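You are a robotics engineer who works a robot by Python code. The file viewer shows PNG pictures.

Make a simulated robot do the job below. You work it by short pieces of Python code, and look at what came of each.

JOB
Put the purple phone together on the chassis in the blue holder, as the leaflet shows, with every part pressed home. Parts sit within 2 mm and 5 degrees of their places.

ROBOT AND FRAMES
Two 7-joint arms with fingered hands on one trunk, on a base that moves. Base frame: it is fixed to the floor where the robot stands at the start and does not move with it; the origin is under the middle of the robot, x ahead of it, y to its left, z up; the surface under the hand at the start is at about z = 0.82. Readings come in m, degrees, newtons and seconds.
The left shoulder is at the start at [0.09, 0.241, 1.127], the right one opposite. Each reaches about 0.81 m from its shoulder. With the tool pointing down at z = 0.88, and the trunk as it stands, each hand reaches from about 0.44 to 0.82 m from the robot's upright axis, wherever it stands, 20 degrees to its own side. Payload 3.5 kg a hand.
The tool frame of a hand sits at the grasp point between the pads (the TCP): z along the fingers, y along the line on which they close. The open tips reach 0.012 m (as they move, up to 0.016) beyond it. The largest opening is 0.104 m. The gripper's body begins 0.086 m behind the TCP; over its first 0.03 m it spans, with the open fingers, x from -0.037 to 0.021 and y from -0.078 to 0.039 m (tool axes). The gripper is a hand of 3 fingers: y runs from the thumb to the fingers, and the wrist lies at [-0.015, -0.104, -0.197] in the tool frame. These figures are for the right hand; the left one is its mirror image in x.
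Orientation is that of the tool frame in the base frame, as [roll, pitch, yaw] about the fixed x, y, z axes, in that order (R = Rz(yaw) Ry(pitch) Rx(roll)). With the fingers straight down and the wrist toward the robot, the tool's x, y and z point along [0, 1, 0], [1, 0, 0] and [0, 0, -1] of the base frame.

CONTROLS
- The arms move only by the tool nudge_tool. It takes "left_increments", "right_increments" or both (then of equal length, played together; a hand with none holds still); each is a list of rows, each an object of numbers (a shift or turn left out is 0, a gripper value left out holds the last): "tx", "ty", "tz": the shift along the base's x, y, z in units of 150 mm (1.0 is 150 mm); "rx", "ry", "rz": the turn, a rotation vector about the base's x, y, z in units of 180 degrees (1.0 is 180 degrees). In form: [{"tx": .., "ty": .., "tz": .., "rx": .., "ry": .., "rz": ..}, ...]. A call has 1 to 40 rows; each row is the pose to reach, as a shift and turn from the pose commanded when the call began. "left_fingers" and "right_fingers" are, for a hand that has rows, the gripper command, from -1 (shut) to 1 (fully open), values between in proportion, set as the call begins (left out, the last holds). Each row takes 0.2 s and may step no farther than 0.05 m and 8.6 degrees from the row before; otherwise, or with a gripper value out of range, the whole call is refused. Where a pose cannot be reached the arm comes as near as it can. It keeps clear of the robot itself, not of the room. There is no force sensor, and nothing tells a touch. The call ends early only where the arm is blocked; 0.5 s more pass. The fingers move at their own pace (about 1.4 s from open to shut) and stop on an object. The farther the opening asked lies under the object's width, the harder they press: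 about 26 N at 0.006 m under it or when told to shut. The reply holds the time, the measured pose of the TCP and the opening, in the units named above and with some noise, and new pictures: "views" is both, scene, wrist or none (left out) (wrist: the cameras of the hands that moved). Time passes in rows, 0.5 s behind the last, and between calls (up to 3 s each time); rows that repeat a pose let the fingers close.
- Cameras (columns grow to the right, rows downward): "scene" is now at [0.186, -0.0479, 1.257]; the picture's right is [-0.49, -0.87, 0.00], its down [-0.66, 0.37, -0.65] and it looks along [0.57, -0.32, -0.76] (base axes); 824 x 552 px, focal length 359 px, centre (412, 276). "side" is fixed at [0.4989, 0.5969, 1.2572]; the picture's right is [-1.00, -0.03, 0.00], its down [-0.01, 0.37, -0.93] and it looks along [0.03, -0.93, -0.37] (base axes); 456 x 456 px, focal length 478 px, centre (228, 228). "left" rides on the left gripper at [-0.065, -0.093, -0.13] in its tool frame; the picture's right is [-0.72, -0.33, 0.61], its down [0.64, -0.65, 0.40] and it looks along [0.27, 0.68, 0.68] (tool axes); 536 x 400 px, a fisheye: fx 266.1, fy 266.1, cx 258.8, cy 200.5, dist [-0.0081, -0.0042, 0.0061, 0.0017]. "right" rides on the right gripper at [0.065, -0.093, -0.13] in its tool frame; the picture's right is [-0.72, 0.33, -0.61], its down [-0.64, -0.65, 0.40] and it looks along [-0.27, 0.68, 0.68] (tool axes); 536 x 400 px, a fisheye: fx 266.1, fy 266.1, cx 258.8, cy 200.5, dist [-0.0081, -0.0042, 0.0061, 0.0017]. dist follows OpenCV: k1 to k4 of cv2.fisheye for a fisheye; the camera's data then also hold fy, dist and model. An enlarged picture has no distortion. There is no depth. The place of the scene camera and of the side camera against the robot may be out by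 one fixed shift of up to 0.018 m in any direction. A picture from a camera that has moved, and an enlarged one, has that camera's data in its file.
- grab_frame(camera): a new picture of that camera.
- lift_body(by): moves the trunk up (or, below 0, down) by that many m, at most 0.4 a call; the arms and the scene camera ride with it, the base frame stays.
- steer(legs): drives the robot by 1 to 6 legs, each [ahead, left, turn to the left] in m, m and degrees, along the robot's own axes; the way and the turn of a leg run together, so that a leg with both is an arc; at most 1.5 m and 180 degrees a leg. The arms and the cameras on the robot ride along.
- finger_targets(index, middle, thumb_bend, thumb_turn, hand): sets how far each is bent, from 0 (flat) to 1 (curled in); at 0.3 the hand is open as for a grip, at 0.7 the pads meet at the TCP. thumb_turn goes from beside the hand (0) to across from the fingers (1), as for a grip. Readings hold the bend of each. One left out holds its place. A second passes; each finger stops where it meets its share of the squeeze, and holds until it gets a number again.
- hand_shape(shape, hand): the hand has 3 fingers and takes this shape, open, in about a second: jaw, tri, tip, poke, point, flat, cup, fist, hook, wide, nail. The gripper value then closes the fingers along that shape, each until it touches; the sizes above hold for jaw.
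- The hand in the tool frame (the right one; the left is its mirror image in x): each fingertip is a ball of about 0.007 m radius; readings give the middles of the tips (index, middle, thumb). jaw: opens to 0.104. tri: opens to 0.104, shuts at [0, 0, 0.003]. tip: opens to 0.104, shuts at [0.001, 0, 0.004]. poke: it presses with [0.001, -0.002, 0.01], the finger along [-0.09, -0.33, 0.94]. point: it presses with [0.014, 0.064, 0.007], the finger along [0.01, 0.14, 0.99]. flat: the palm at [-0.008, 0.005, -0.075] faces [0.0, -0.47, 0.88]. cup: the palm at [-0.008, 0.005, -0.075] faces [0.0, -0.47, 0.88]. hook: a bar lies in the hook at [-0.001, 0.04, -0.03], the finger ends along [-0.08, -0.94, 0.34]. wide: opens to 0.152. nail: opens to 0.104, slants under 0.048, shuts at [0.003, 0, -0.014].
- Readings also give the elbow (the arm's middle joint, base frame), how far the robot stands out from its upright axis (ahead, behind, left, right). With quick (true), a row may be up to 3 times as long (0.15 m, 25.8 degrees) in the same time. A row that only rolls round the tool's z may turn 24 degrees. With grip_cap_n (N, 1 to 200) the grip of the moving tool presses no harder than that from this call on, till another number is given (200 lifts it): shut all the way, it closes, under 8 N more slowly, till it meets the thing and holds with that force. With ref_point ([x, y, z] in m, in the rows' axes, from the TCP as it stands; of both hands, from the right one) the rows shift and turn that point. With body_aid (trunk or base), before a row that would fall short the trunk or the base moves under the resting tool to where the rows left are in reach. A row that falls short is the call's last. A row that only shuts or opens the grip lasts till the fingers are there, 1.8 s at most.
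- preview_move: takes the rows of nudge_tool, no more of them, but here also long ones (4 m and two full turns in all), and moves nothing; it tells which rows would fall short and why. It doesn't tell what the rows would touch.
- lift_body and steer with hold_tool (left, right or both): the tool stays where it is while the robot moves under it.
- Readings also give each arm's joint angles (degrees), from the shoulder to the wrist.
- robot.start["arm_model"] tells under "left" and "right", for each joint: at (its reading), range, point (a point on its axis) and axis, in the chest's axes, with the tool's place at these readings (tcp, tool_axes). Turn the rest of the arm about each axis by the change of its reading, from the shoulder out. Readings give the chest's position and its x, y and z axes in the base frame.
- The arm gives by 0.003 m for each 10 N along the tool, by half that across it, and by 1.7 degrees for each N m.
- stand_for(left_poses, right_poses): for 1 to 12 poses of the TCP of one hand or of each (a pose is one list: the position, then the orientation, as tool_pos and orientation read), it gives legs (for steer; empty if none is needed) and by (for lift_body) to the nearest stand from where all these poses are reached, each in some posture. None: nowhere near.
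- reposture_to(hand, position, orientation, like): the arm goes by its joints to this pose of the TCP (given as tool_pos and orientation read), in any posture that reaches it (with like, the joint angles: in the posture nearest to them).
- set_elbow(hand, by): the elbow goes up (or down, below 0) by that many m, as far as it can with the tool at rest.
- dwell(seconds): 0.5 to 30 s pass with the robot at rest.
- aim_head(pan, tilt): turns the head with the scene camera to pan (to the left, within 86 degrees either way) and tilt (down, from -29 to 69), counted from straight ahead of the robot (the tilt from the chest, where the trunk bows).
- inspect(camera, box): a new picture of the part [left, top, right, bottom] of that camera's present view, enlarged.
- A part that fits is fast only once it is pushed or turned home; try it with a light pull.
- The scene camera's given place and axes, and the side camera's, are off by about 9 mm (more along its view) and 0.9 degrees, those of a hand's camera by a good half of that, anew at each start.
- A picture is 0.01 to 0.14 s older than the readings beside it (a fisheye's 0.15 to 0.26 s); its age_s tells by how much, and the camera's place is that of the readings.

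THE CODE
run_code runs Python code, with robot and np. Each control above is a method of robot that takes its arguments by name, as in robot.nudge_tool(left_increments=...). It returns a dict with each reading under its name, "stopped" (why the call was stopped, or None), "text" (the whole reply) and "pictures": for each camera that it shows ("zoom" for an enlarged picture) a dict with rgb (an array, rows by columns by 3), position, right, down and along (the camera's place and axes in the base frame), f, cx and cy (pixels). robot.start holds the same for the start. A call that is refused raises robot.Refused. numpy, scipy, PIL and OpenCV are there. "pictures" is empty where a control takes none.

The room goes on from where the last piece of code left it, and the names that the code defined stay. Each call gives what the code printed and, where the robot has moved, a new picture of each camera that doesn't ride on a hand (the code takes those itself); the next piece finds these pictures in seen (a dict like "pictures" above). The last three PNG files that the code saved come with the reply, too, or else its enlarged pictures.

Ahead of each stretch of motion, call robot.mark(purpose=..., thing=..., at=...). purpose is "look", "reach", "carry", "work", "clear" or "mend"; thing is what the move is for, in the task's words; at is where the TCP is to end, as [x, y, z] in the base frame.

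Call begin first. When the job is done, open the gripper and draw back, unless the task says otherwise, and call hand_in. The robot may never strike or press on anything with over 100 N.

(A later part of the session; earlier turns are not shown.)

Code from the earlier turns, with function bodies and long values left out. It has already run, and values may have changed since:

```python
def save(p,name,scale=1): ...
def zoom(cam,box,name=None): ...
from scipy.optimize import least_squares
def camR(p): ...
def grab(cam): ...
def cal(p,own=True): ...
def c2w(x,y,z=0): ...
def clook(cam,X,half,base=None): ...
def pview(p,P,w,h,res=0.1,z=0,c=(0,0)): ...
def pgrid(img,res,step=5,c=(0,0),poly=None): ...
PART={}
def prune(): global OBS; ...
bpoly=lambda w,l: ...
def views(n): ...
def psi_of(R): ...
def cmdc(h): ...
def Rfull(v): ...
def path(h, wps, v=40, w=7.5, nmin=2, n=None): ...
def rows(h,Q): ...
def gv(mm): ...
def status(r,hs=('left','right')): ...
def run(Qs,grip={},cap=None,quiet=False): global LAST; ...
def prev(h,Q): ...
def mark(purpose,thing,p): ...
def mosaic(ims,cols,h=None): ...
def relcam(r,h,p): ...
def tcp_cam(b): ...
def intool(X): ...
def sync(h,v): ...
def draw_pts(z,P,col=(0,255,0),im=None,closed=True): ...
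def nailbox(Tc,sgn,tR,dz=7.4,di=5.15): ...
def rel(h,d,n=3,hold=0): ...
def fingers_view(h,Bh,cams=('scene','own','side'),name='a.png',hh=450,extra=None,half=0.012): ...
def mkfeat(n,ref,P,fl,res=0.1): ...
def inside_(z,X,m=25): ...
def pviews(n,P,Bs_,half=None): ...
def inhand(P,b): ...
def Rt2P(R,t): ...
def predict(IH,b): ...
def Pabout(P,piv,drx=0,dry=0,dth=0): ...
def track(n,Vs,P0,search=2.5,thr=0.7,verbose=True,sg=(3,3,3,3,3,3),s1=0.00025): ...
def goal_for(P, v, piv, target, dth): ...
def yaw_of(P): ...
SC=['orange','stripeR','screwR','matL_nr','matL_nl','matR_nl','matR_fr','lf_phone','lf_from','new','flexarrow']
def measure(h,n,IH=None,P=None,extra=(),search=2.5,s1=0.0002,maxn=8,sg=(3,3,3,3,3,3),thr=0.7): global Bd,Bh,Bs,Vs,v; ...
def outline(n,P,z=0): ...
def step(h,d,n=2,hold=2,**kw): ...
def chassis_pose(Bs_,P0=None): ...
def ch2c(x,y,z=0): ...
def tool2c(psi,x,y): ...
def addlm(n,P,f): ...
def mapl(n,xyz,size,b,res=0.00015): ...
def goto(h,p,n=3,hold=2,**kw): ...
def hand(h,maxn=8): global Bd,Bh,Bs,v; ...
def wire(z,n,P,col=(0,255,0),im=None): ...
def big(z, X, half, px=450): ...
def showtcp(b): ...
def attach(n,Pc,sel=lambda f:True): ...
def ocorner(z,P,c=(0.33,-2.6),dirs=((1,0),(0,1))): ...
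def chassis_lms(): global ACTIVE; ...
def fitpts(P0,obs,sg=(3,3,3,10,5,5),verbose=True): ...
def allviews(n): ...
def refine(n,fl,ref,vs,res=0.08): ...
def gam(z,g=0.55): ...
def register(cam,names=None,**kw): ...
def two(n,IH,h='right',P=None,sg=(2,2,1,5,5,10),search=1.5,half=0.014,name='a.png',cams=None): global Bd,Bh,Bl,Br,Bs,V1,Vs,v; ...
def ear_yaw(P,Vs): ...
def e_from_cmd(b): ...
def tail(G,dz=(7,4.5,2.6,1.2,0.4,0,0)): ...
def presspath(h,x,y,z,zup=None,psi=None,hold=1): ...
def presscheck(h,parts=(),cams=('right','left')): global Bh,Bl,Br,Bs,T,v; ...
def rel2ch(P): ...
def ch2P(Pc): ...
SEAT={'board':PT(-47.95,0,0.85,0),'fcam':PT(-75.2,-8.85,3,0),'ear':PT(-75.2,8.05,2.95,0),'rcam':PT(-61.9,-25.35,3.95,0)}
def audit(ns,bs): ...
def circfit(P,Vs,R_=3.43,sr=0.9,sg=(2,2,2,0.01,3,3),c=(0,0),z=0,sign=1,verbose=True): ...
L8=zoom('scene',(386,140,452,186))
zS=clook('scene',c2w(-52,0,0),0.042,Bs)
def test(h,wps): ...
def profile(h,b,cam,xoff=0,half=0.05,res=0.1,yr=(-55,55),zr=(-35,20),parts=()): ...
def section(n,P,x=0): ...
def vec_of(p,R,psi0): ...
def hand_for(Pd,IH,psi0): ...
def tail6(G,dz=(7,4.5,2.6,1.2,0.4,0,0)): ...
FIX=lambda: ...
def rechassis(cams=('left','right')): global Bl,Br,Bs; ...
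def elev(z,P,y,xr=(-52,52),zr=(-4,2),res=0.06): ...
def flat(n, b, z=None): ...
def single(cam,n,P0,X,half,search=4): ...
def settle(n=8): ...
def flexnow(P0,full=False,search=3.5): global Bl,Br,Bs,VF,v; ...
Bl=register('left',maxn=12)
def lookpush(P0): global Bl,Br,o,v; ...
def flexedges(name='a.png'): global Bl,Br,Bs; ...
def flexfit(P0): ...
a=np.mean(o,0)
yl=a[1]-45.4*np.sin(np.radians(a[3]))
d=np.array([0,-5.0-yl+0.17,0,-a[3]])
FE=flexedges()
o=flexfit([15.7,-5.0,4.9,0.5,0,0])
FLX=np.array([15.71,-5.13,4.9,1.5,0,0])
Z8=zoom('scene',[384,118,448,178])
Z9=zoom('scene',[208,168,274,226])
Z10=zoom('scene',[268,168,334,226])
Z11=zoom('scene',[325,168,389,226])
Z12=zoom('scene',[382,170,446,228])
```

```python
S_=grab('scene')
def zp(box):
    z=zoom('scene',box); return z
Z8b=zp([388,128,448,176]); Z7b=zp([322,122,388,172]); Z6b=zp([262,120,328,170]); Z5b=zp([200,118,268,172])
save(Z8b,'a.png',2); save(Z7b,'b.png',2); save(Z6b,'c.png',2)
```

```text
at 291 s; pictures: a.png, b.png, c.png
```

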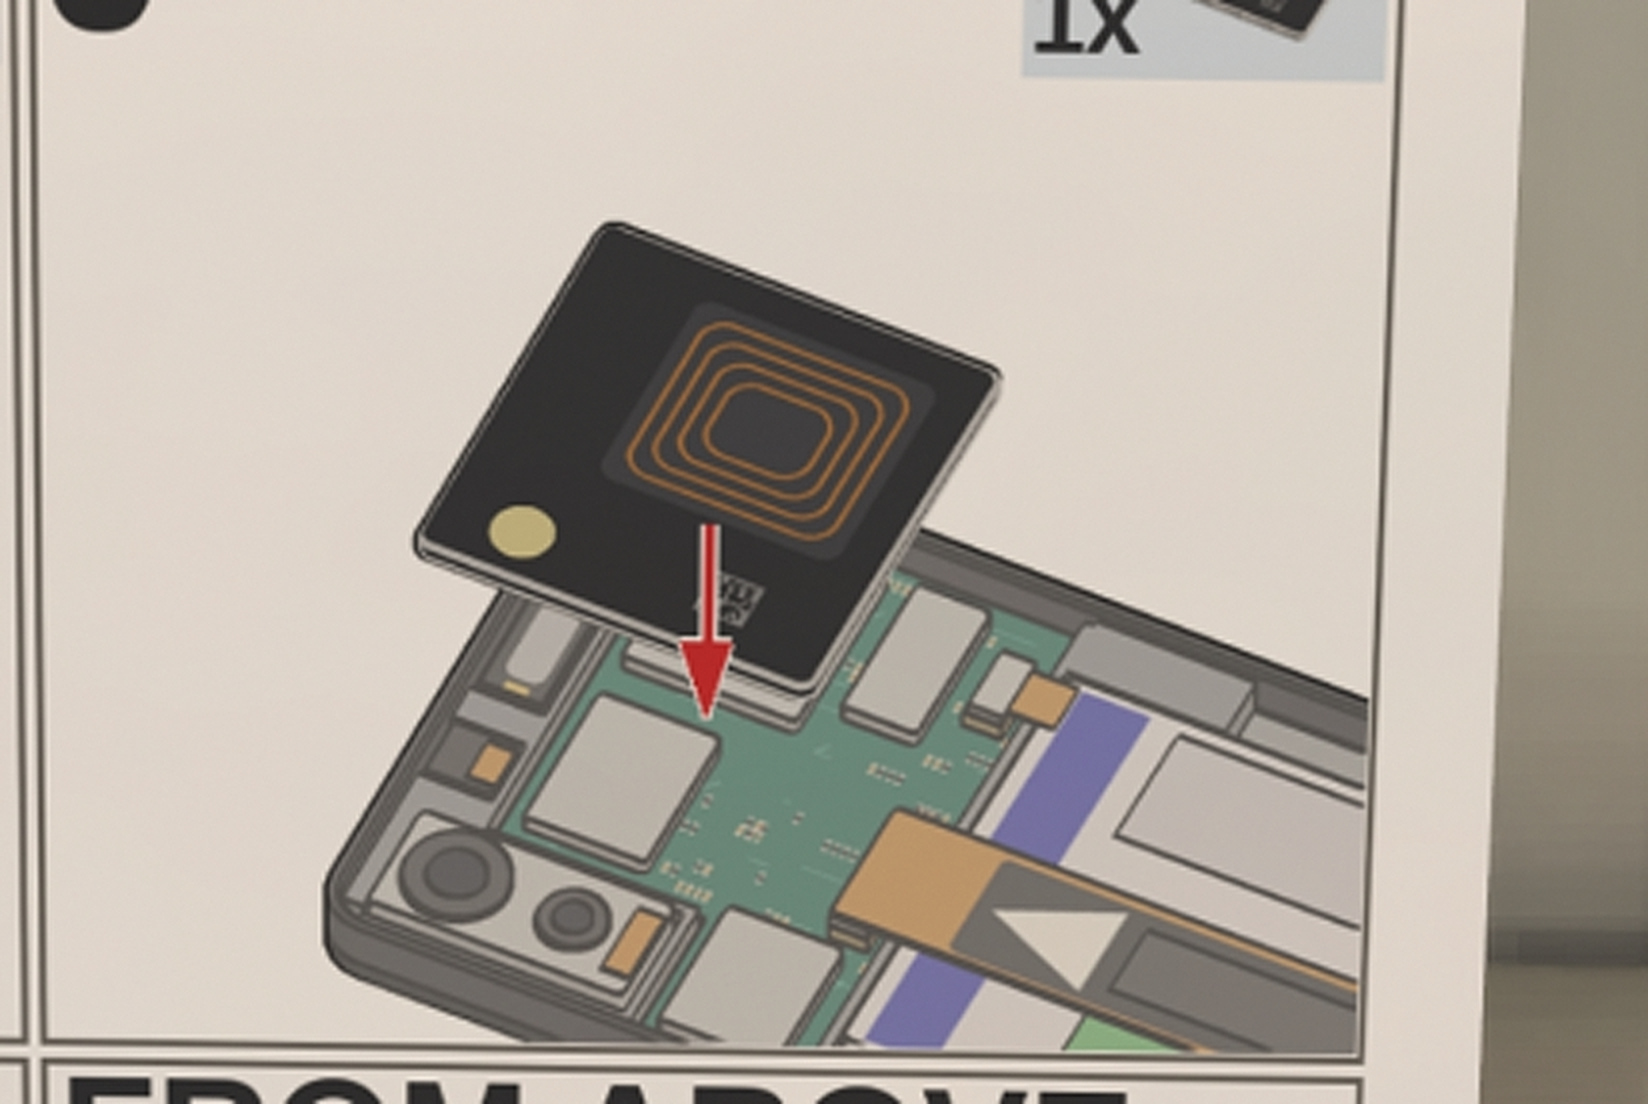

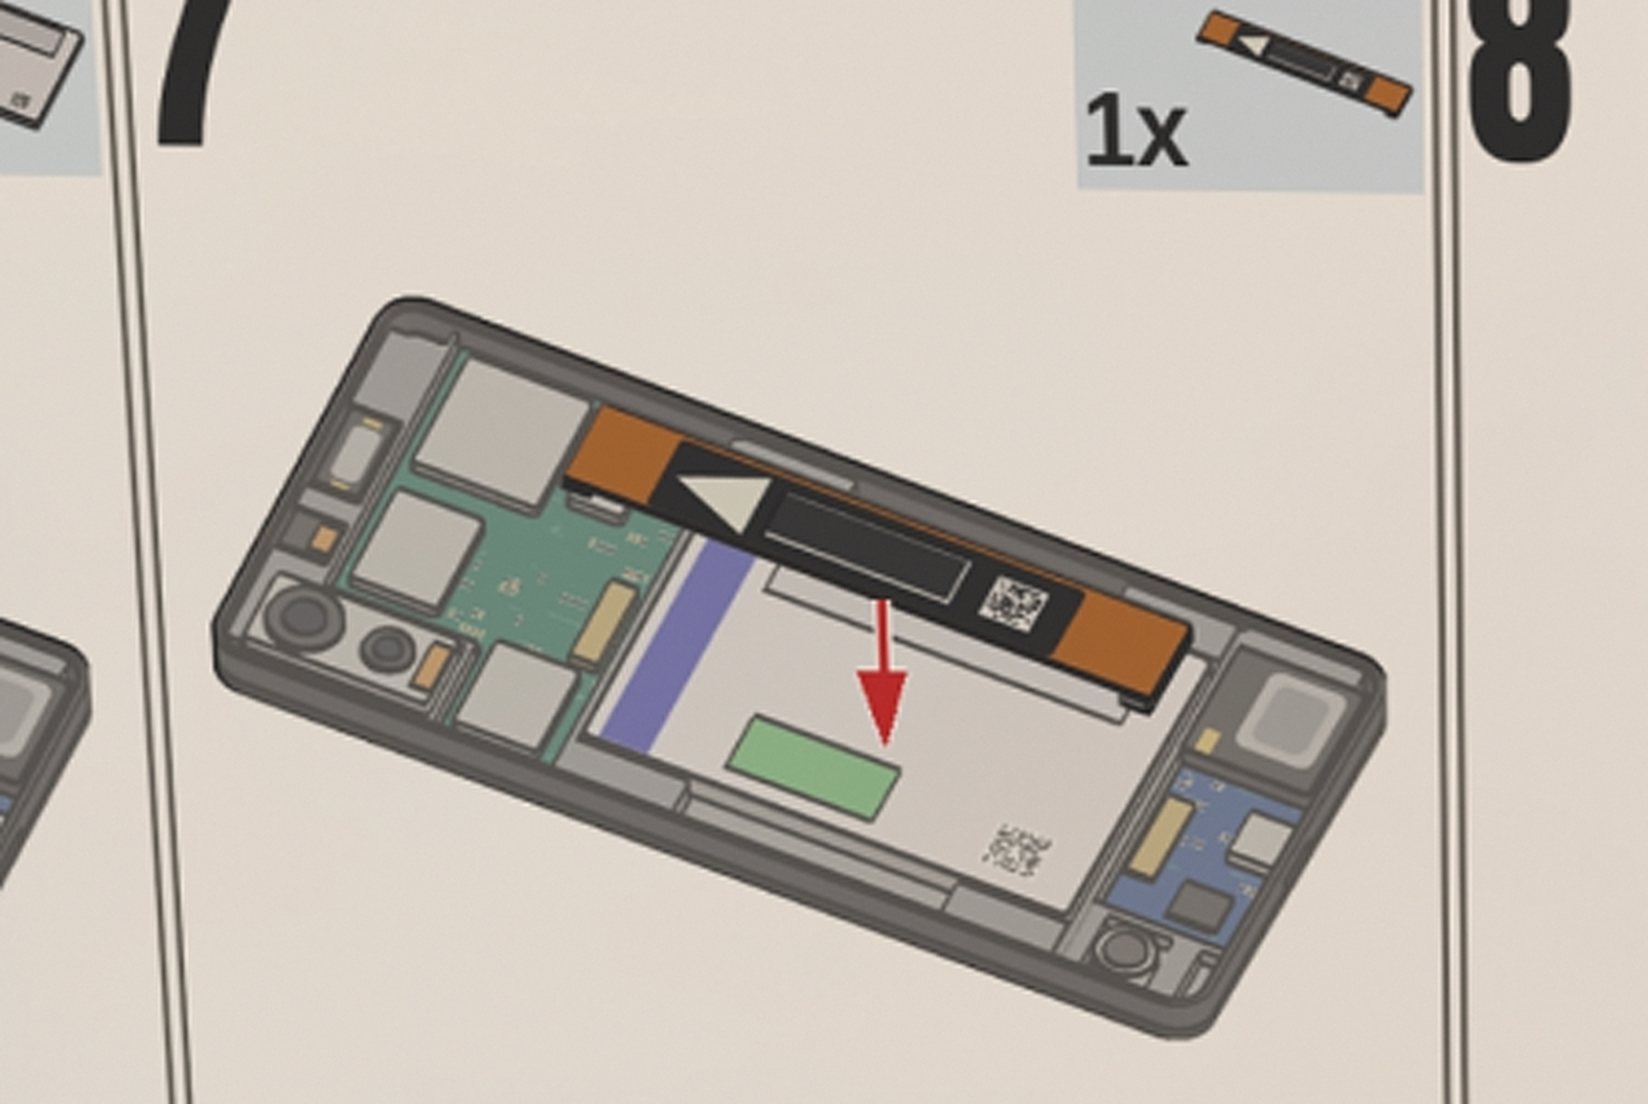

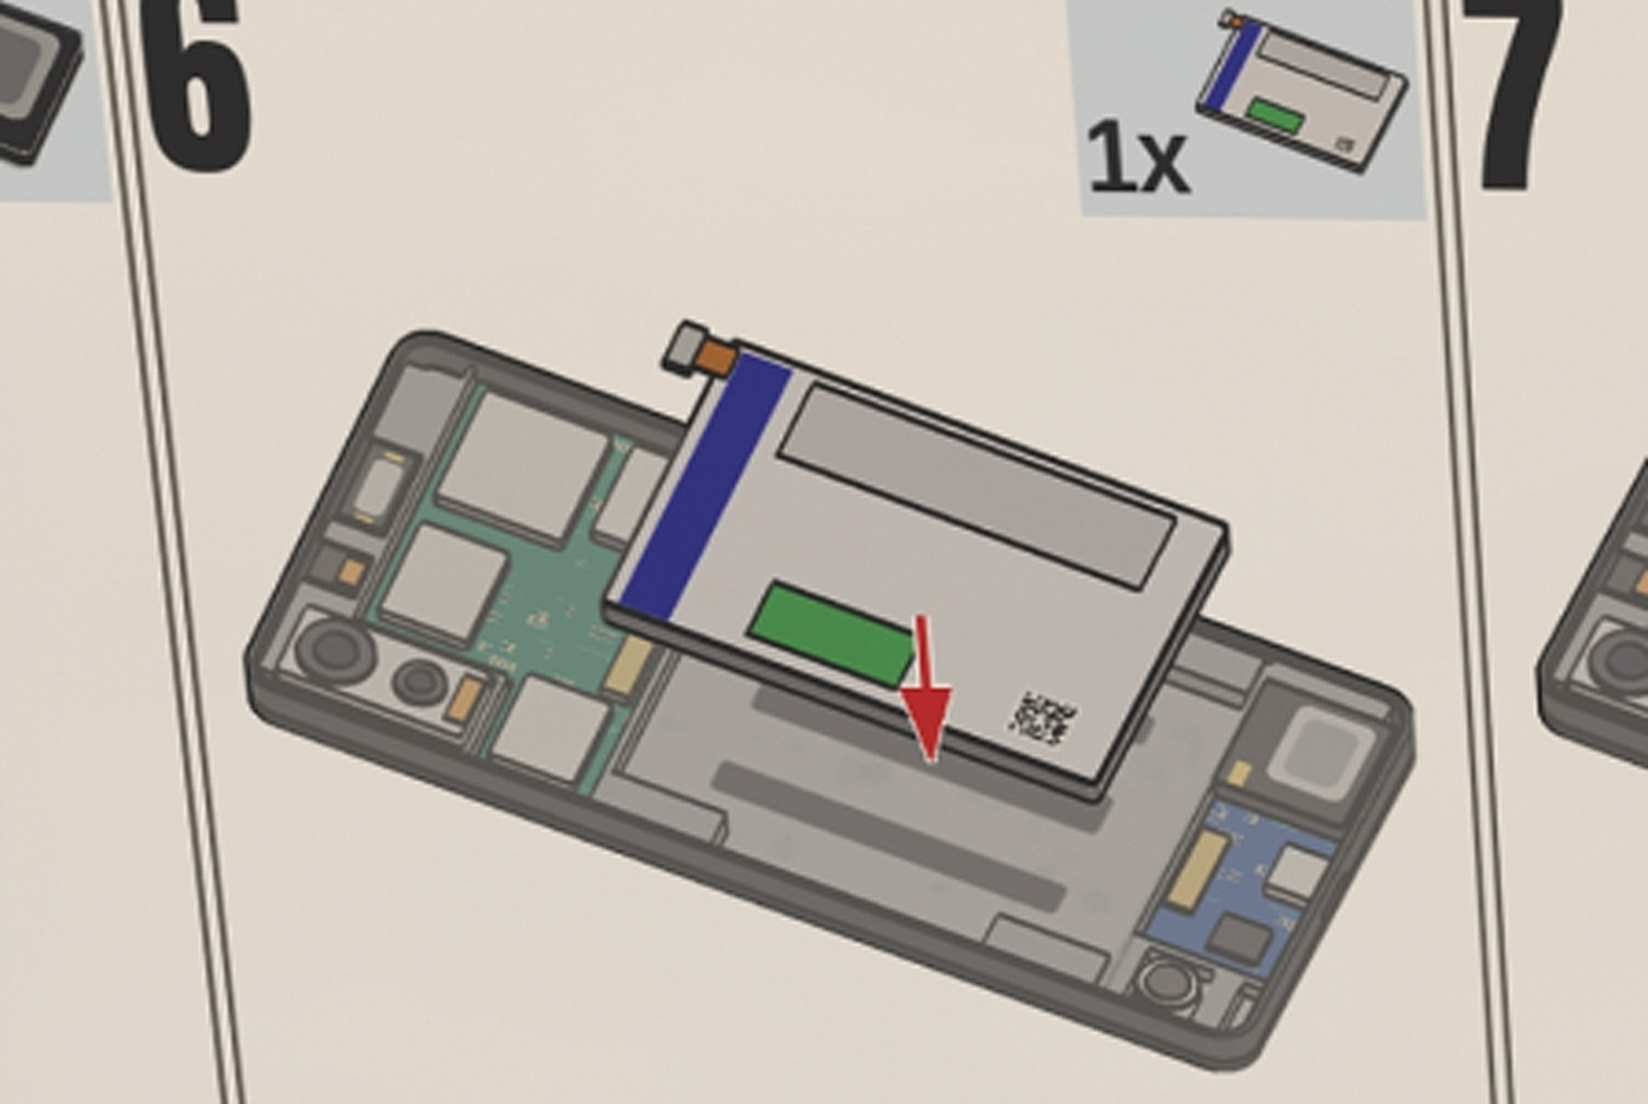

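```python
z=cal(zS); Pc_,ob=track('chassis',[z],np.array([0,0,0,0,0,0.]),search=3,sg=(3,3,0.05,1,0.05,0.05),thr=0.75)
save(pgrid(pview(z,Pc_,64,76,0.06,z=2.8,c=(-52,0)),0.06,5,c=(-52,0)),'a.png')
# the parts that are left, from the stored views
ims=[]
for n,w,h in (('nfc',56,56),):
    for v_ in allviews(n):
        ims.append(pgrid(gam(dict(rgb=pview(v_,PART[n]['P'],w,h,0.1)),0.6)['rgb'],0.1,5,poly=[(-22.75,-23.35),(22.75,-23.35),(22.75,23.35),(-22.75,23.35)])); print(v_['cam'])
save(mosaic(ims,3),'b.png'); print(PART['nfc'])
```

```text
chassis pose [ 0.44  0.34 -0.    0.07  0.   -0.  ] sd [0.03 0.08 0.05 0.09 0.05 0.05] {'scene0': '10/11 0.02'}
scene
left
right
scene
left
{'P': array([-359.4536,   -9.9221,    0.487 ,    0.0115,    0.    ,    0.    ]), 'w': np.float64(45.532794262491265), 'l': np.float64(46.66399780281572), 't': np.float64(1.7704233854374223)}
at 291 s; pictures: a.png, b.png
```

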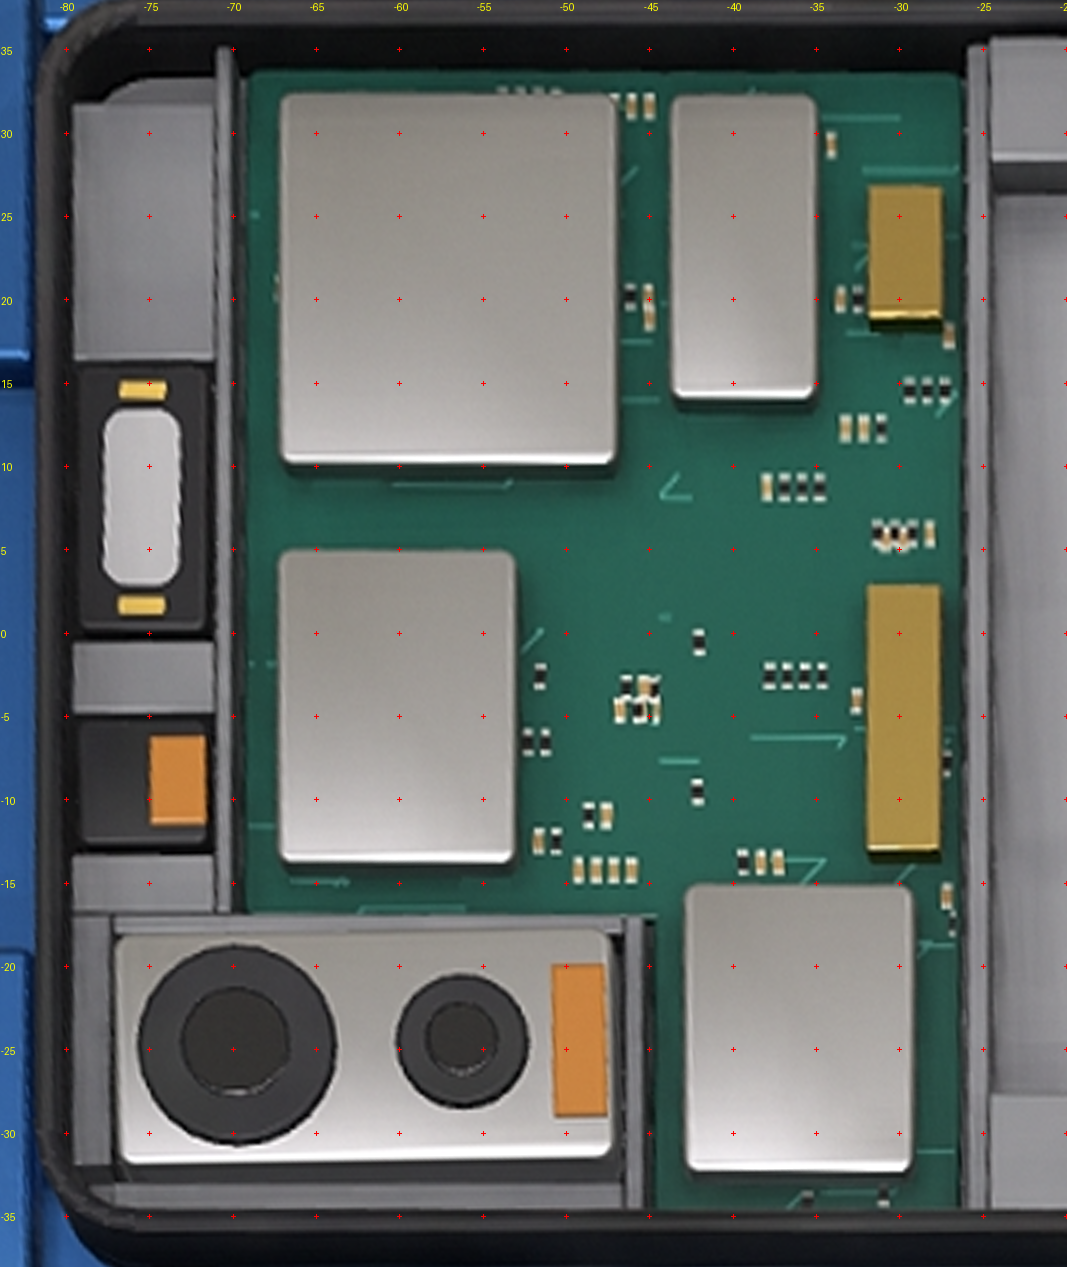

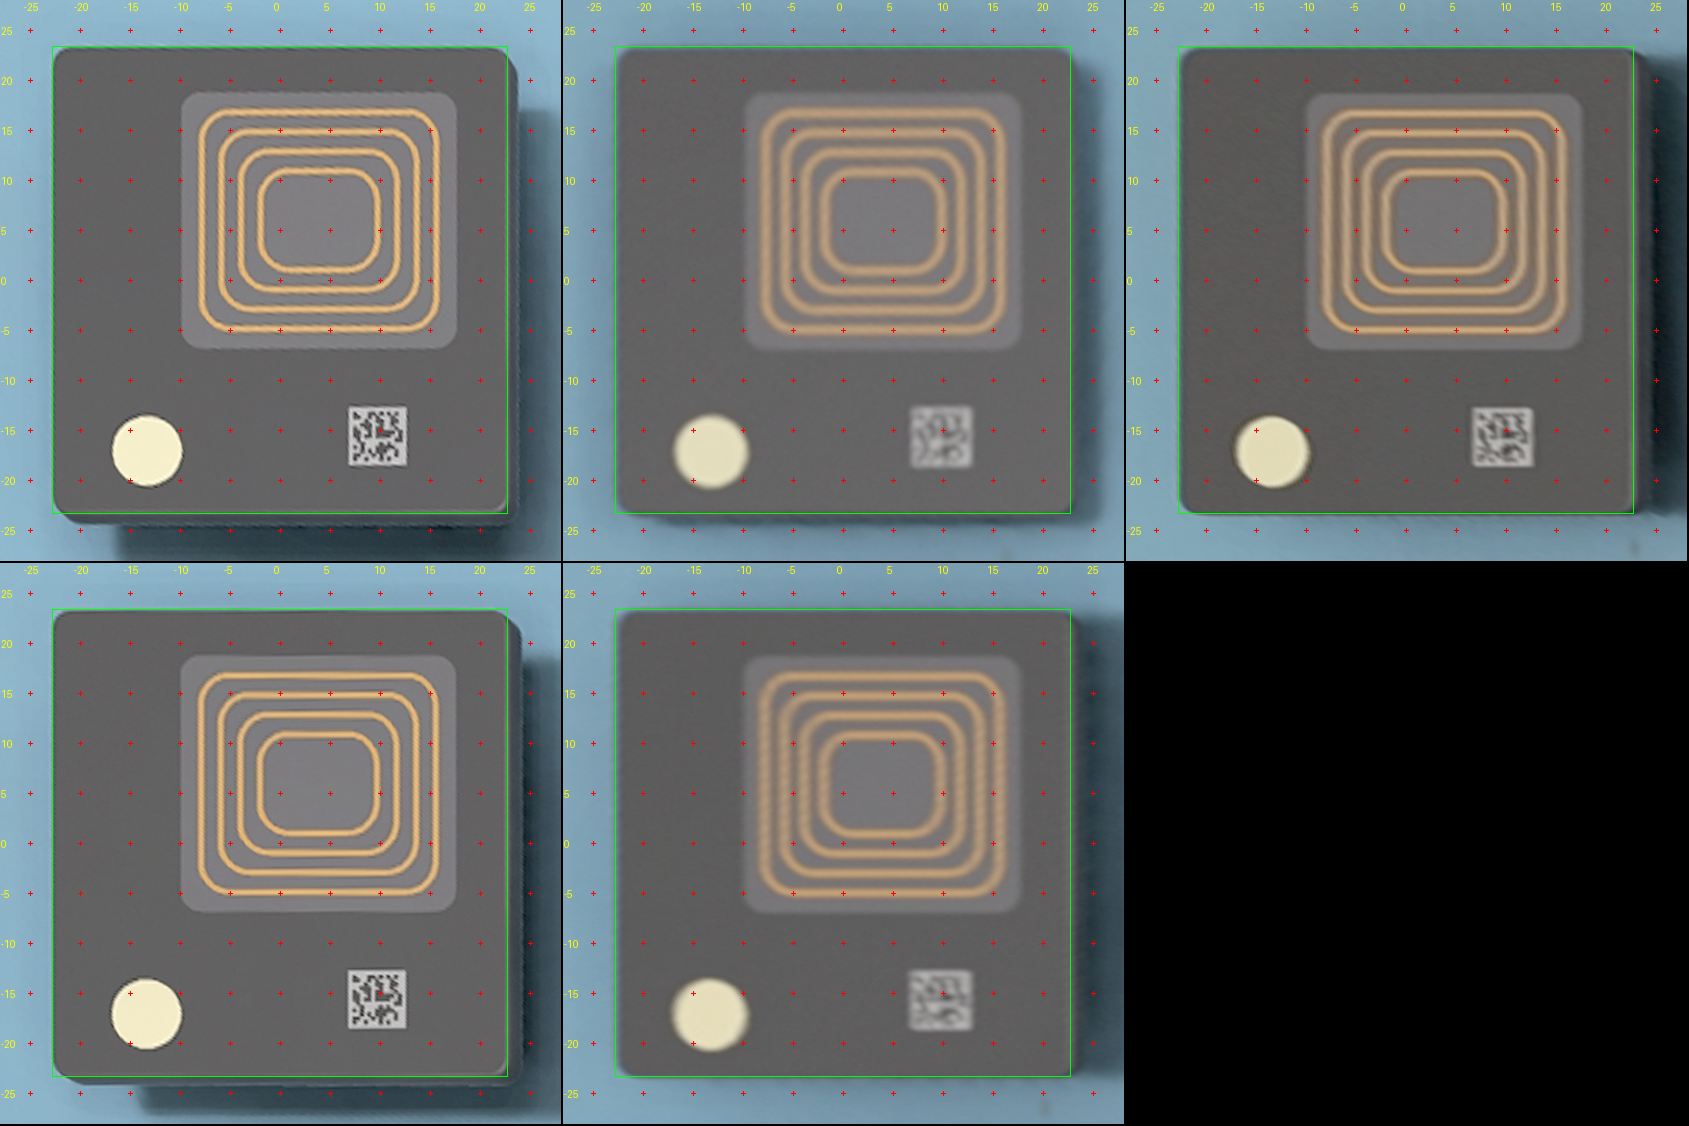

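```python
# leaflet plane from its four corners in the scene picture
def rays(p,uv): 
    uv=np.atleast_2d(np.array(uv,float)); d=np.c_[(uv[:,0]+0.5-p['cx'])/p['f'],(uv[:,1]+0.5-p['cy'])/p['f'],np.ones(len(uv))]@camR(p); return d/np.linalg.norm(d,axis=1,keepdims=True)
cs=rays(S_,[(184.5,33.5),(451.5,36),(444.5,228.3),(214,224.3)])
hdir=np.cross(np.cross(cs[0],cs[1]),np.cross(cs[3],cs[2])); hdir/=np.linalg.norm(hdir); hdir*=np.sign(hdir@(cs[1]-cs[0]))
vdir=np.cross(np.cross(cs[0],cs[3]),np.cross(cs[1],cs[2])); vdir/=np.linalg.norm(vdir); vdir*=np.sign(vdir@(cs[3]-cs[0]))
print('square?',hdir@vdir,hdir,vdir); nrm=np.cross(hdir,vdir); nrm/=np.linalg.norm(nrm)
A_=np.linalg.inv(np.c_[hdir,vdir,nrm])
def page(p,uv2):
    d=rays(p,(np.array(uv2,float)+0.5)/2-0.5)@A_.T; return d[:,:2]/d[:,2:]*500*np.sign(d[:,2:])
def fitpanel(p,X,uv,free=True):
    X=np.array(X,float); U=page(p,uv)
    def mod(q,X):
        s,a,e,u0,v0,k=q; a=np.radians(a); e=np.radians(e)
        return np.c_[s*(np.cos(a)*X[:,0]+np.sin(a)*X[:,1])+u0, s*k*(np.sin(e)*(np.sin(a)*X[:,0]-np.cos(a)*X[:,1])-np.cos(e)*X[:,2])+v0]
    r=least_squares(lambda q:np.r_[(mod(q,X)-U).ravel()/0.1,(q[5]-1)/0.003],[0.4,25,55,U[:,0].mean(),U[:,1].mean(),1])
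    print('fit',r.x.round(3),'res mm',((mod(r.x,X)-U)/r.x[0]).round(2).tolist()); return (lambda X:mod(r.x,np.atleast_2d(np.array(X,float)))),r.x
def back(m,U,z): return least_squares(lambda q:(m([q[0],q[1],z])-U).ravel(),[0,0]).x
def height(m,U,xy): 
    r=least_squares(lambda q:(m([xy[0],xy[1],q[0]])-U).ravel(),[0]); return r.x[0],r.fun
X8=[(-60.1,-4.25,2.8),(-39.35,23.3,2.8),(-42.8,-15.1,2.8),(-29.1,-15.1,2.8),(-45.9,-2.9,1.2),(-36.45,-1.5,1.2),(-47.9,-13.2,1.2),(-36.5,9.8,1.2),(-32.4,13.4,1.2),(-73.4,-8.9,3.0),(-75.4,1.6,3.0),(-16.9,-5.1,4.9),(-3.7,0.9,4.9),(-3.7,-11.1,4.9)]
U8=[(623,777),(919,659),(733,905),(843,946),(752,830),(840,849),(694,892),(886,774),(937,764),(490,764),(516,688),(993,910),(1129,913),(1081,991)]
m8,q8=fitpanel(Z8b,X8,U8)
X7=[(-60.1,-4.25,2.8),(-57,21.4,2.8),(-35.95,-23.6,2.8),(-29.76,-5,2.8),(61.03,-5,1.9),(-73.4,-8.9,3),(-75.4,1.6,3),(-75.4,14.6,3),(43.4,-18.6,4.15),(10.2,-17.6,4.15),(65.8,-28.4,3.1),(70.6,21.45,5),(-45.9,-2.9,1.2)]
U7=[(417,548),(502,431),(517,695),(606,620),(1162,836),(324,539),(341,486),(372,423),(1017,850),(813,768),(1126,949),(1291,720),(511,586)]
m7,q7=fitpanel(Z7b,X7,U7)
X6=[(-60.1,-4.25,2.8),(-57,21.4,2.8),(-35.95,-23.6,2.8),(61.03,-5,1.9),(-73.4,-8.9,3),(-75.4,1.6,3),(-75.4,14.6,3),(65.8,-28.4,3.1),(70.6,21.45,5),(-45.9,-2.9,1.2)]
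U6=[(445,580),(523,466),(552,728),(1199,869),(351,572),(364,518),(394,457),(1167,981),(1322,753),(539,619)]
m6,q6=fitpanel(Z6b,X6,U6)
print('7 tip z',height(m7,page(Z7b,[(885,747)])[0],(15.7,-5.1)),'tail',height(m7,page(Z7b,[(882,600)])[0],(15.7,-5.1)),'hover triangle tip',height(m7,page(Z7b,[(678,476)])[0],(-16.9,-5.1)),'qr',height(m7,page(Z7b,[(1013,603)])[0],(38,-4.8)))
print('6 tip z',height(m6,page(Z6b,[(931,763)])[0],(15.57,0.24)),'tail',height(m6,page(Z6b,[(920,616)])[0],(15.57,0.24)),'hover qr',height(m6,page(Z6b,[(1042,717)])[0],(43.4,-18.6)),'label',height(m6,page(Z6b,[(836,634)])[0],(10.2,-17.6)))
for z_ in (-2,0,1,2,3,4,5): print('8 tip at z',z_,back(m8,page(Z8b,[(707,719)])[0],z_).round(2))
for z_ in (44,46,48,50,52,54,56): print('8 hover at z',z_,'dot',(back(m8,page(Z8b,[(522.5,531.5)])[0],z_)-[-13.3,-17.05]).round(2),'coil',(back(m8,page(Z8b,[(768,431)])[0],z_)-[3.9,6]).round(2),'tail',back(m8,page(Z8b,[(710,525)])[0],z_-13).round(2))
```

```text
square? 0.005121995938413884 [-0.3552 -0.9348 -0.0015] [-0.4915  0.1827 -0.8515]
fit [ 0.552 25.09  47.272 17.508  6.301  1.001] res mm [[0.16, 0.13], [-0.12, 0.4], [-0.42, 0.1], [0.38, 0.41], [0.04, -0.36], [-0.05, -0.11], [-0.12, -0.42], [-0.01, -0.1], [-0.08, -0.15], [0.07, 0.05], [0.01, 0.03], [-0.03, -0.03], [0.2, -0.01], [-0.04, 0.05]]
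fit [  0.402  25.05   47.724 -86.922 -13.846   1.   ] res mm [[0.19, 0.1], [0.37, 0.34], [0.0, 0.17], [-0.33, 0.39], [-0.19, 0.0], [-0.04, -0.0], [-0.35, -0.24], [0.06, -0.14], [-0.1, -0.21], [0.46, -0.04], [0.06, 0.13], [-0.01, -0.1], [-0.11, -0.41]]
fit [   0.403   25.081   47.474 -164.877  -13.423    1.   ] res mm [[0.03, 0.29], [0.46, 0.19], [-0.26, 0.13], [-0.22, -0.09], [-0.03, 0.04], [-0.13, -0.02], [0.01, -0.15], [0.21, 0.09], [-0.01, -0.12], [-0.06, -0.38]]
7 tip z (np.float64(-1.1557910628412806), array([-0.0672,  0.    ])) tail (np.float64(29.63578925849332), array([-0.187,  0.   ])) hover triangle tip (np.float64(39.6024556291497), array([-0.14, -0.  ])) qr (np.float64(39.48188916726977), array([ 0.1476, -0.    ]))
6 tip z (np.float64(-2.93614160792621), array([-0.0103,  0.    ])) tail (np.float64(27.691308509238265), array([-0.0499,  0.    ])) hover qr (np.float64(38.49046536581321), array([-0.0028, -0.    ])) label (np.float64(38.842903888203196), array([ 0.0949, -0.    ]))
8 tip at z -2 [-57.69  10.82]
8 tip at z 0 [-56.91   9.15]
8 tip at z 1 [-56.52   8.31]
8 tip at z 2 [-56.13   7.48]
8 tip at z 3 [-55.73   6.64]
8 tip at z 4 [-55.34   5.8 ]
8 tip at z 5 [-54.95   4.97]
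8 hover at z 44 dot [-54.4    3.66] coil [-54.49   3.88] tail [-55.69   6.84]
8 hover at z 46 dot [-53.62   1.99] coil [-53.71   2.2 ] tail [-54.91   5.17]
8 hover at z 48 dot [-52.83   0.32] coil [-52.93   0.53] tail [-54.12   3.5 ]
8 hover at z 50 dot [-52.05  -1.36] coil [-52.14  -1.14] tail [-53.34   1.82]
8 hover at z 52 dot [-51.27  -3.03] coil [-51.36  -2.82] tail [-52.56   0.15]
8 hover at z 54 dot [-50.48  -4.7 ] coil [-50.58  -4.49] tail [-51.77  -1.52]
8 hover at z 56 dot [-49.7   -6.37] coil [-49.79  -6.16] tail [-50.99  -3.2 ]
at 291 s; pictures: none, as the robot has not moved
```

```python
SEAT['nfc']=np.array([-56.25,7.6,4.8,0,0,0.])
vs=allviews('nfc')
fl=[(-13.3,-17.05,0,9.5),(9.8,-15.6,0,8),(-6.5,15.5,0,8),(14.3,15.5,0,8),(-6.5,-3.5,0,8),(14.3,-3.5,0,8),(-0.5,9.5,0,6),(8.3,2.5,0,6)]
print(refine('nfc',fl,vs[3],vs))
vc=allviews('cover'); print([v_['cam'] for v_ in vc],PART['cover'])
ims=[pgrid(gam(dict(rgb=pview(v_,PART['cover']['P'],180,90,0.2)),0.7)['rgb'],0.2,10,poly=[(-83.2,-38.9),(83.2,-38.9),(83.2,38.9),(-83.2,38.9)]) for v_ in vc]
save(mosaic(ims,2),'a.png')
save(pgrid(gam(dict(rgb=pview(vc[0],PART['cover']['P'],56,50,0.06,c=(-60,-18))),0.6)['rgb'],0.06,5,c=(-60,-18)),'b.png')
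```

```text
nfc pose [-359.2   -10.06    0.72    0.01   -0.      0.01] sd [0.03 0.02 0.05 0.04 0.05 0.05] {'scene0': '8/8 0.03', 'left1': '8/8 0.05', 'right2': '8/8 0.02', 'scene3': '8/8 0.03', 'left4': '8/8 0.04'}
[-359.1964  -10.0594    0.722     0.0115    0.        0.    ]
['scene', 'left', 'right', 'scene', 'left'] {'P': array([-269.5029,  159.6972,    2.6754,    0.0007,    0.    ,    0.    ]), 'w': np.float64(166.42965322351077), 'l': np.float64(77.79654885147819), 't': np.float64(4.15819753896332)}
at 291 s; pictures: a.png, b.png
```

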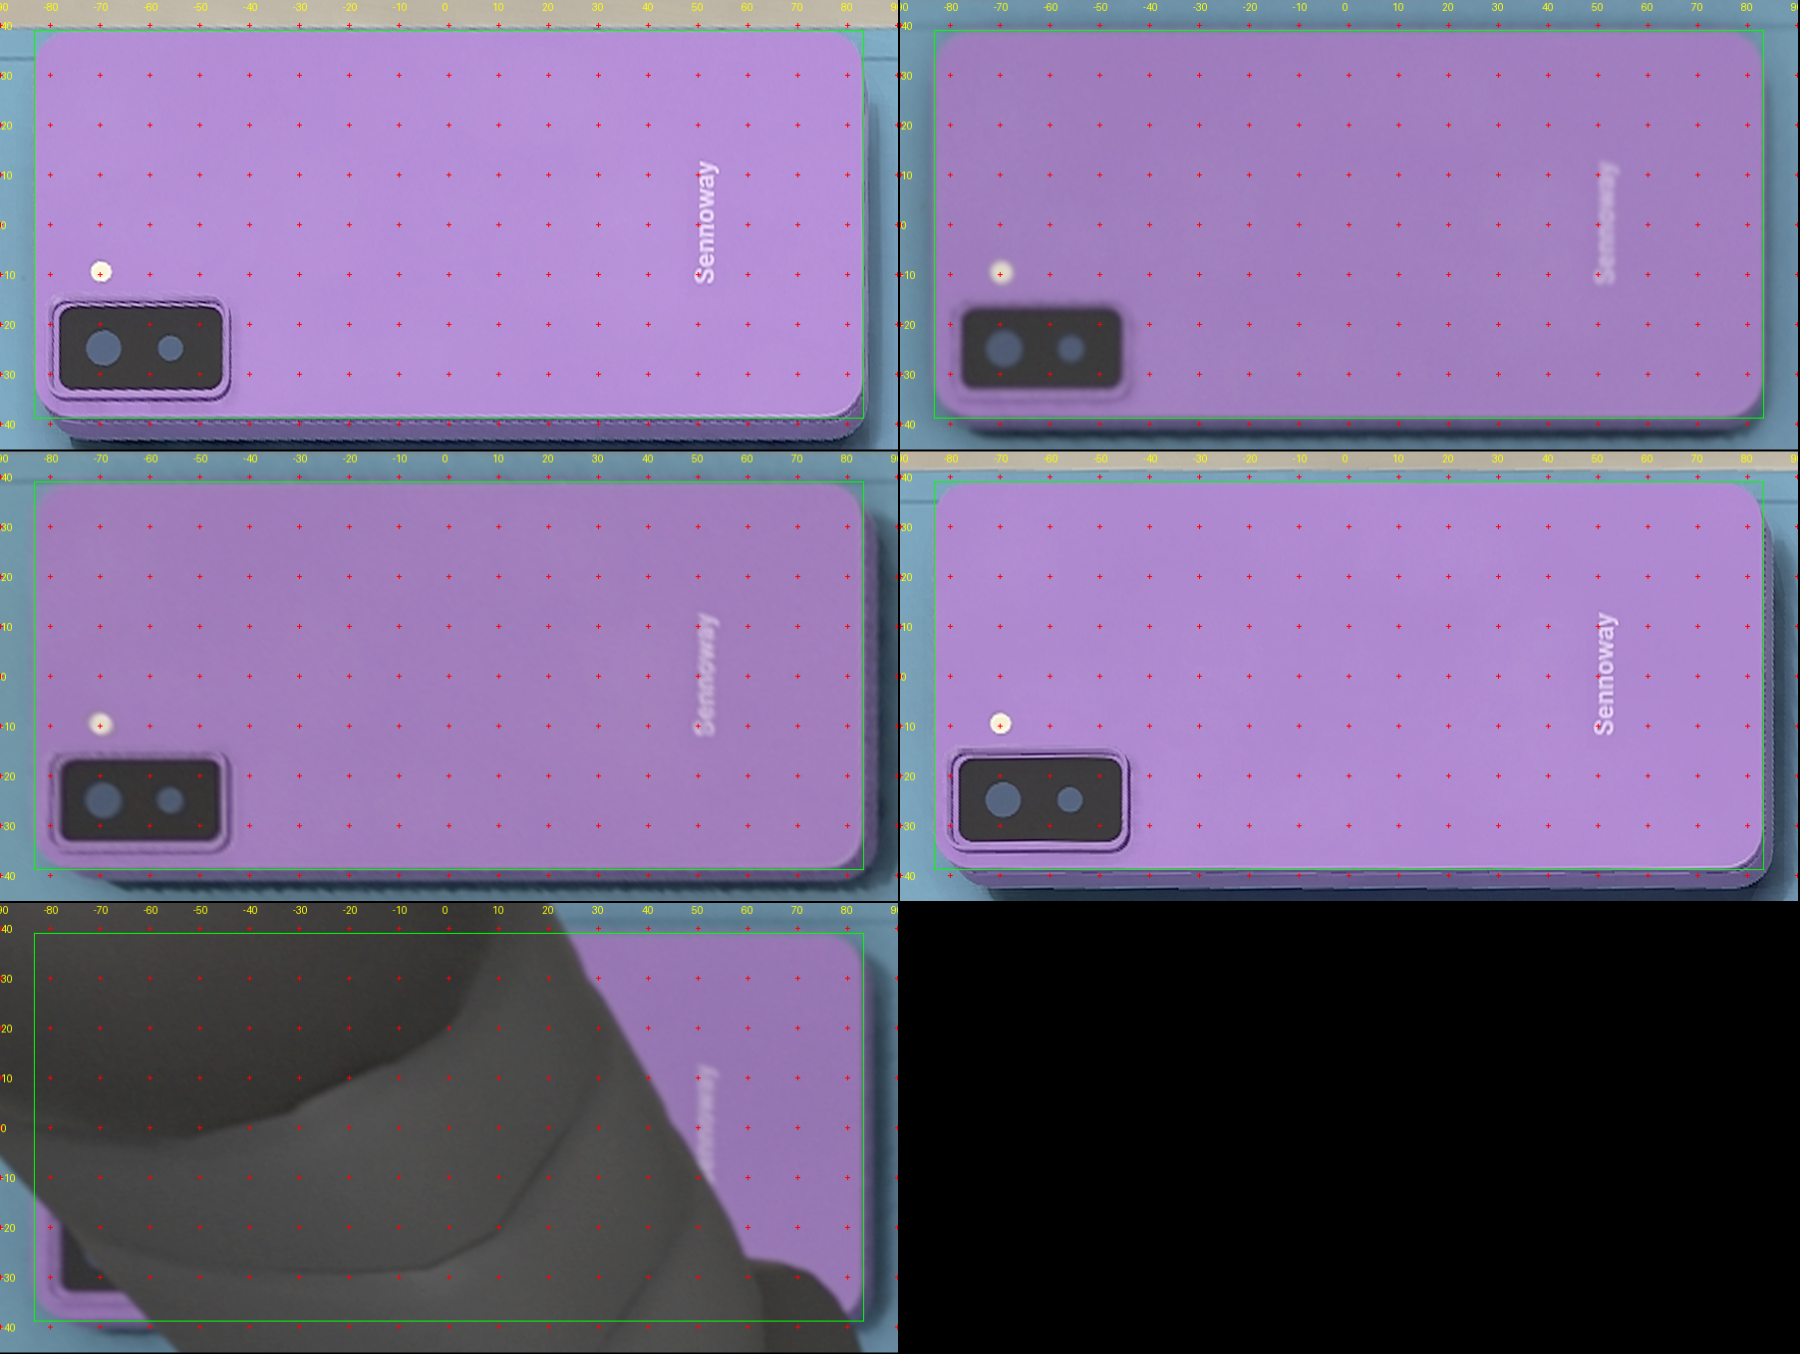

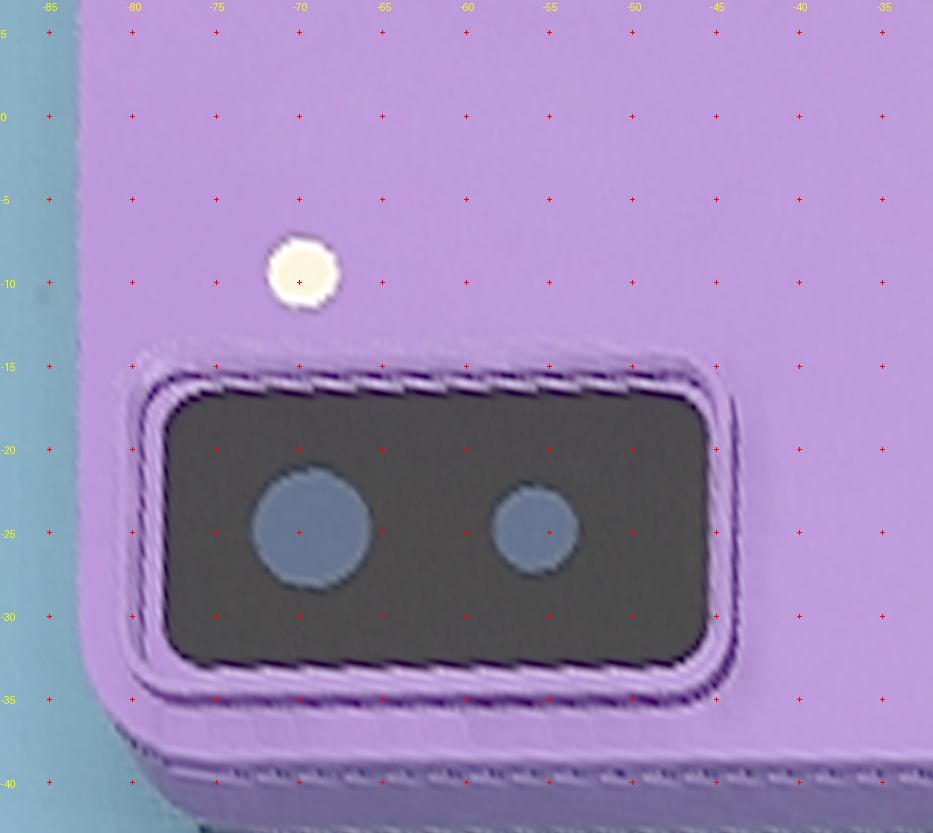

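```python
SEAT['nfc']=np.array([-56.3,7.65,4.8,0,0,0.])
def flex3d():
    bs=[register('scene',SC,maxn=5,verbose=False),register('left',maxn=12,verbose=False),register('right',maxn=14,verbose=False)]
    V_=[clook(b['cam'],c2w(x,-3,4),0.036,b) for b in bs if b['ok'] for x in (-8,38)]
    keep=PART['chassis']['P'].copy()
    Pc_,_=track('chassis',V_,keep,search=2,sg=(2,2,0.5,1,0.3,0.3),thr=0.8); PART['chassis']['P']=Pc_
    P,ob=track('flex',V_,ch2P(FLX),search=1.5,sg=(2,2,1,2,1,1),thr=0.8); a=rel2ch(P); PART['chassis']['P']=keep; print('flex rel',a.round(2)); return a
F0=flex3d()
cl=cmdc('left'); cr=cmdc('right')
Gr=np.array([61.8,-1.2,10.2,180,0,0])
mark('work','flex cable',Gr)
Qr=np.r_[path('right',[cr+[0,0,10,0,0,0],[47,-9,22,180,0,7],Gr+[0,0,10,0,0,0]],v=9,n=8),tail6(Gr,(7,4.5,2.6,1.2,0.3,0,0))]
c1=cl+[0,-1.8,0,0,0,0]
Ql=np.r_[[c1,c1,c1+[0,0,1.5,0,0,0],c1+[0,0,5,0,0,0],c1+[-1,0,10,0,0,0],c1+[-4,0,16,-1,0,0],c1+[-9,0,22,-3,0,0],c1+[-14,0,26,-5,0,0],c1+[-17,0,28,-6.5,0,0]]]
run({'left':Ql,'right':Qr},{'left':25},cap=200); settle()
F1=flex3d(); presscheck('right',cams=('scene','right','left'))
```

```text
chassis pose [-0.13  0.54 -0.44 -0.   -0.46  0.58] sd [0.03 0.05 0.07 0.06 0.11 0.09] {'scene0': '1/2 0.20', 'scene1': '7/8 0.21', 'left2': '4/4 0.10', 'left3': '4/5 0.14', 'right4': '2/3 0.15', 'right5': '1/4 0.38'}
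flex pose [15.65 -4.66  4.61  0.99 -0.97 -0.51] sd [0.03 0.08 0.11 0.14 0.66 0.19] {'scene0': '2/7 0.36', 'scene1': '3/7 0.35', 'left2': '8/8 0.10', 'left3': '7/7 0.13', 'right4': '1/1 0.11', 'right5': '0/1 0.37'}
flex rel [15.73 -5.25  5.17  0.99 -0.52 -1.1 ]
left tcp [-52.5  -4.6  22.7] psi 80.2 cmd [-53.6  -3.9  23.8  80.2   0.    0. ] w 27.1 tips [[-1.9, 20.5, -13.8], [9.6, -3.5, -47.4], [-2.5, -20.9, -15.2]] bend [0.71, 0.93, 0.5, 1.0] q [77.0, 33.0, -81.0, 127.0, 34.0, -91.0, 78.0]
right tcp [61.6 -0.7 15.4] psi 180.3 cmd [ 61.8  -1.2  10.2 180.    0.    0. ] w 0.0 tips [[2.6, -0.3, 2.8], [-8.8, -2.8, -46.7], [5.8, -2.7, -40.4]] bend [0.71, 0.93, 1.0, 1.0] q [94.0, 36.0, -97.0, 104.0, 99.0, -47.0, -29.0]
t 294.0 stopped None chest [0.0852, -0.1271, 1.1324]
chassis pose [-0.01  0.49 -0.13 -0.14 -0.11  0.24] sd [0.02 0.02 0.03 0.02 0.08 0.04] {'scene0': '1/12 0.35', 'scene1': '0/12 0.41', 'left2': '15/15 0.07', 'left3': '13/13 0.11', 'right4': '13/13 0.08', 'right5': '9/13 0.20'}
flex pose [15.66 -4.66  4.72  1.96 -0.3   0.28] sd [0.02 0.03 0.04 0.07 0.46 0.1 ] {'scene0': '1/9 0.38', 'scene1': '1/9 0.40', 'left2': '8/9 0.11', 'left3': '10/11 0.13', 'right4': '8/9 0.11', 'right5': '8/9 0.19'}
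flex rel [15.66 -5.11  4.91  2.1  -0.2   0.04]
right tcp by camera [ 60.38  -1.51  15.87 180.27   0.03  -0.05] minus cmd [-1.42 -0.31  5.67  0.27  0.03 -0.05]
tip [60.7 -4.1 13.1]
at 294 s; pictures: scene, side, a.png
```

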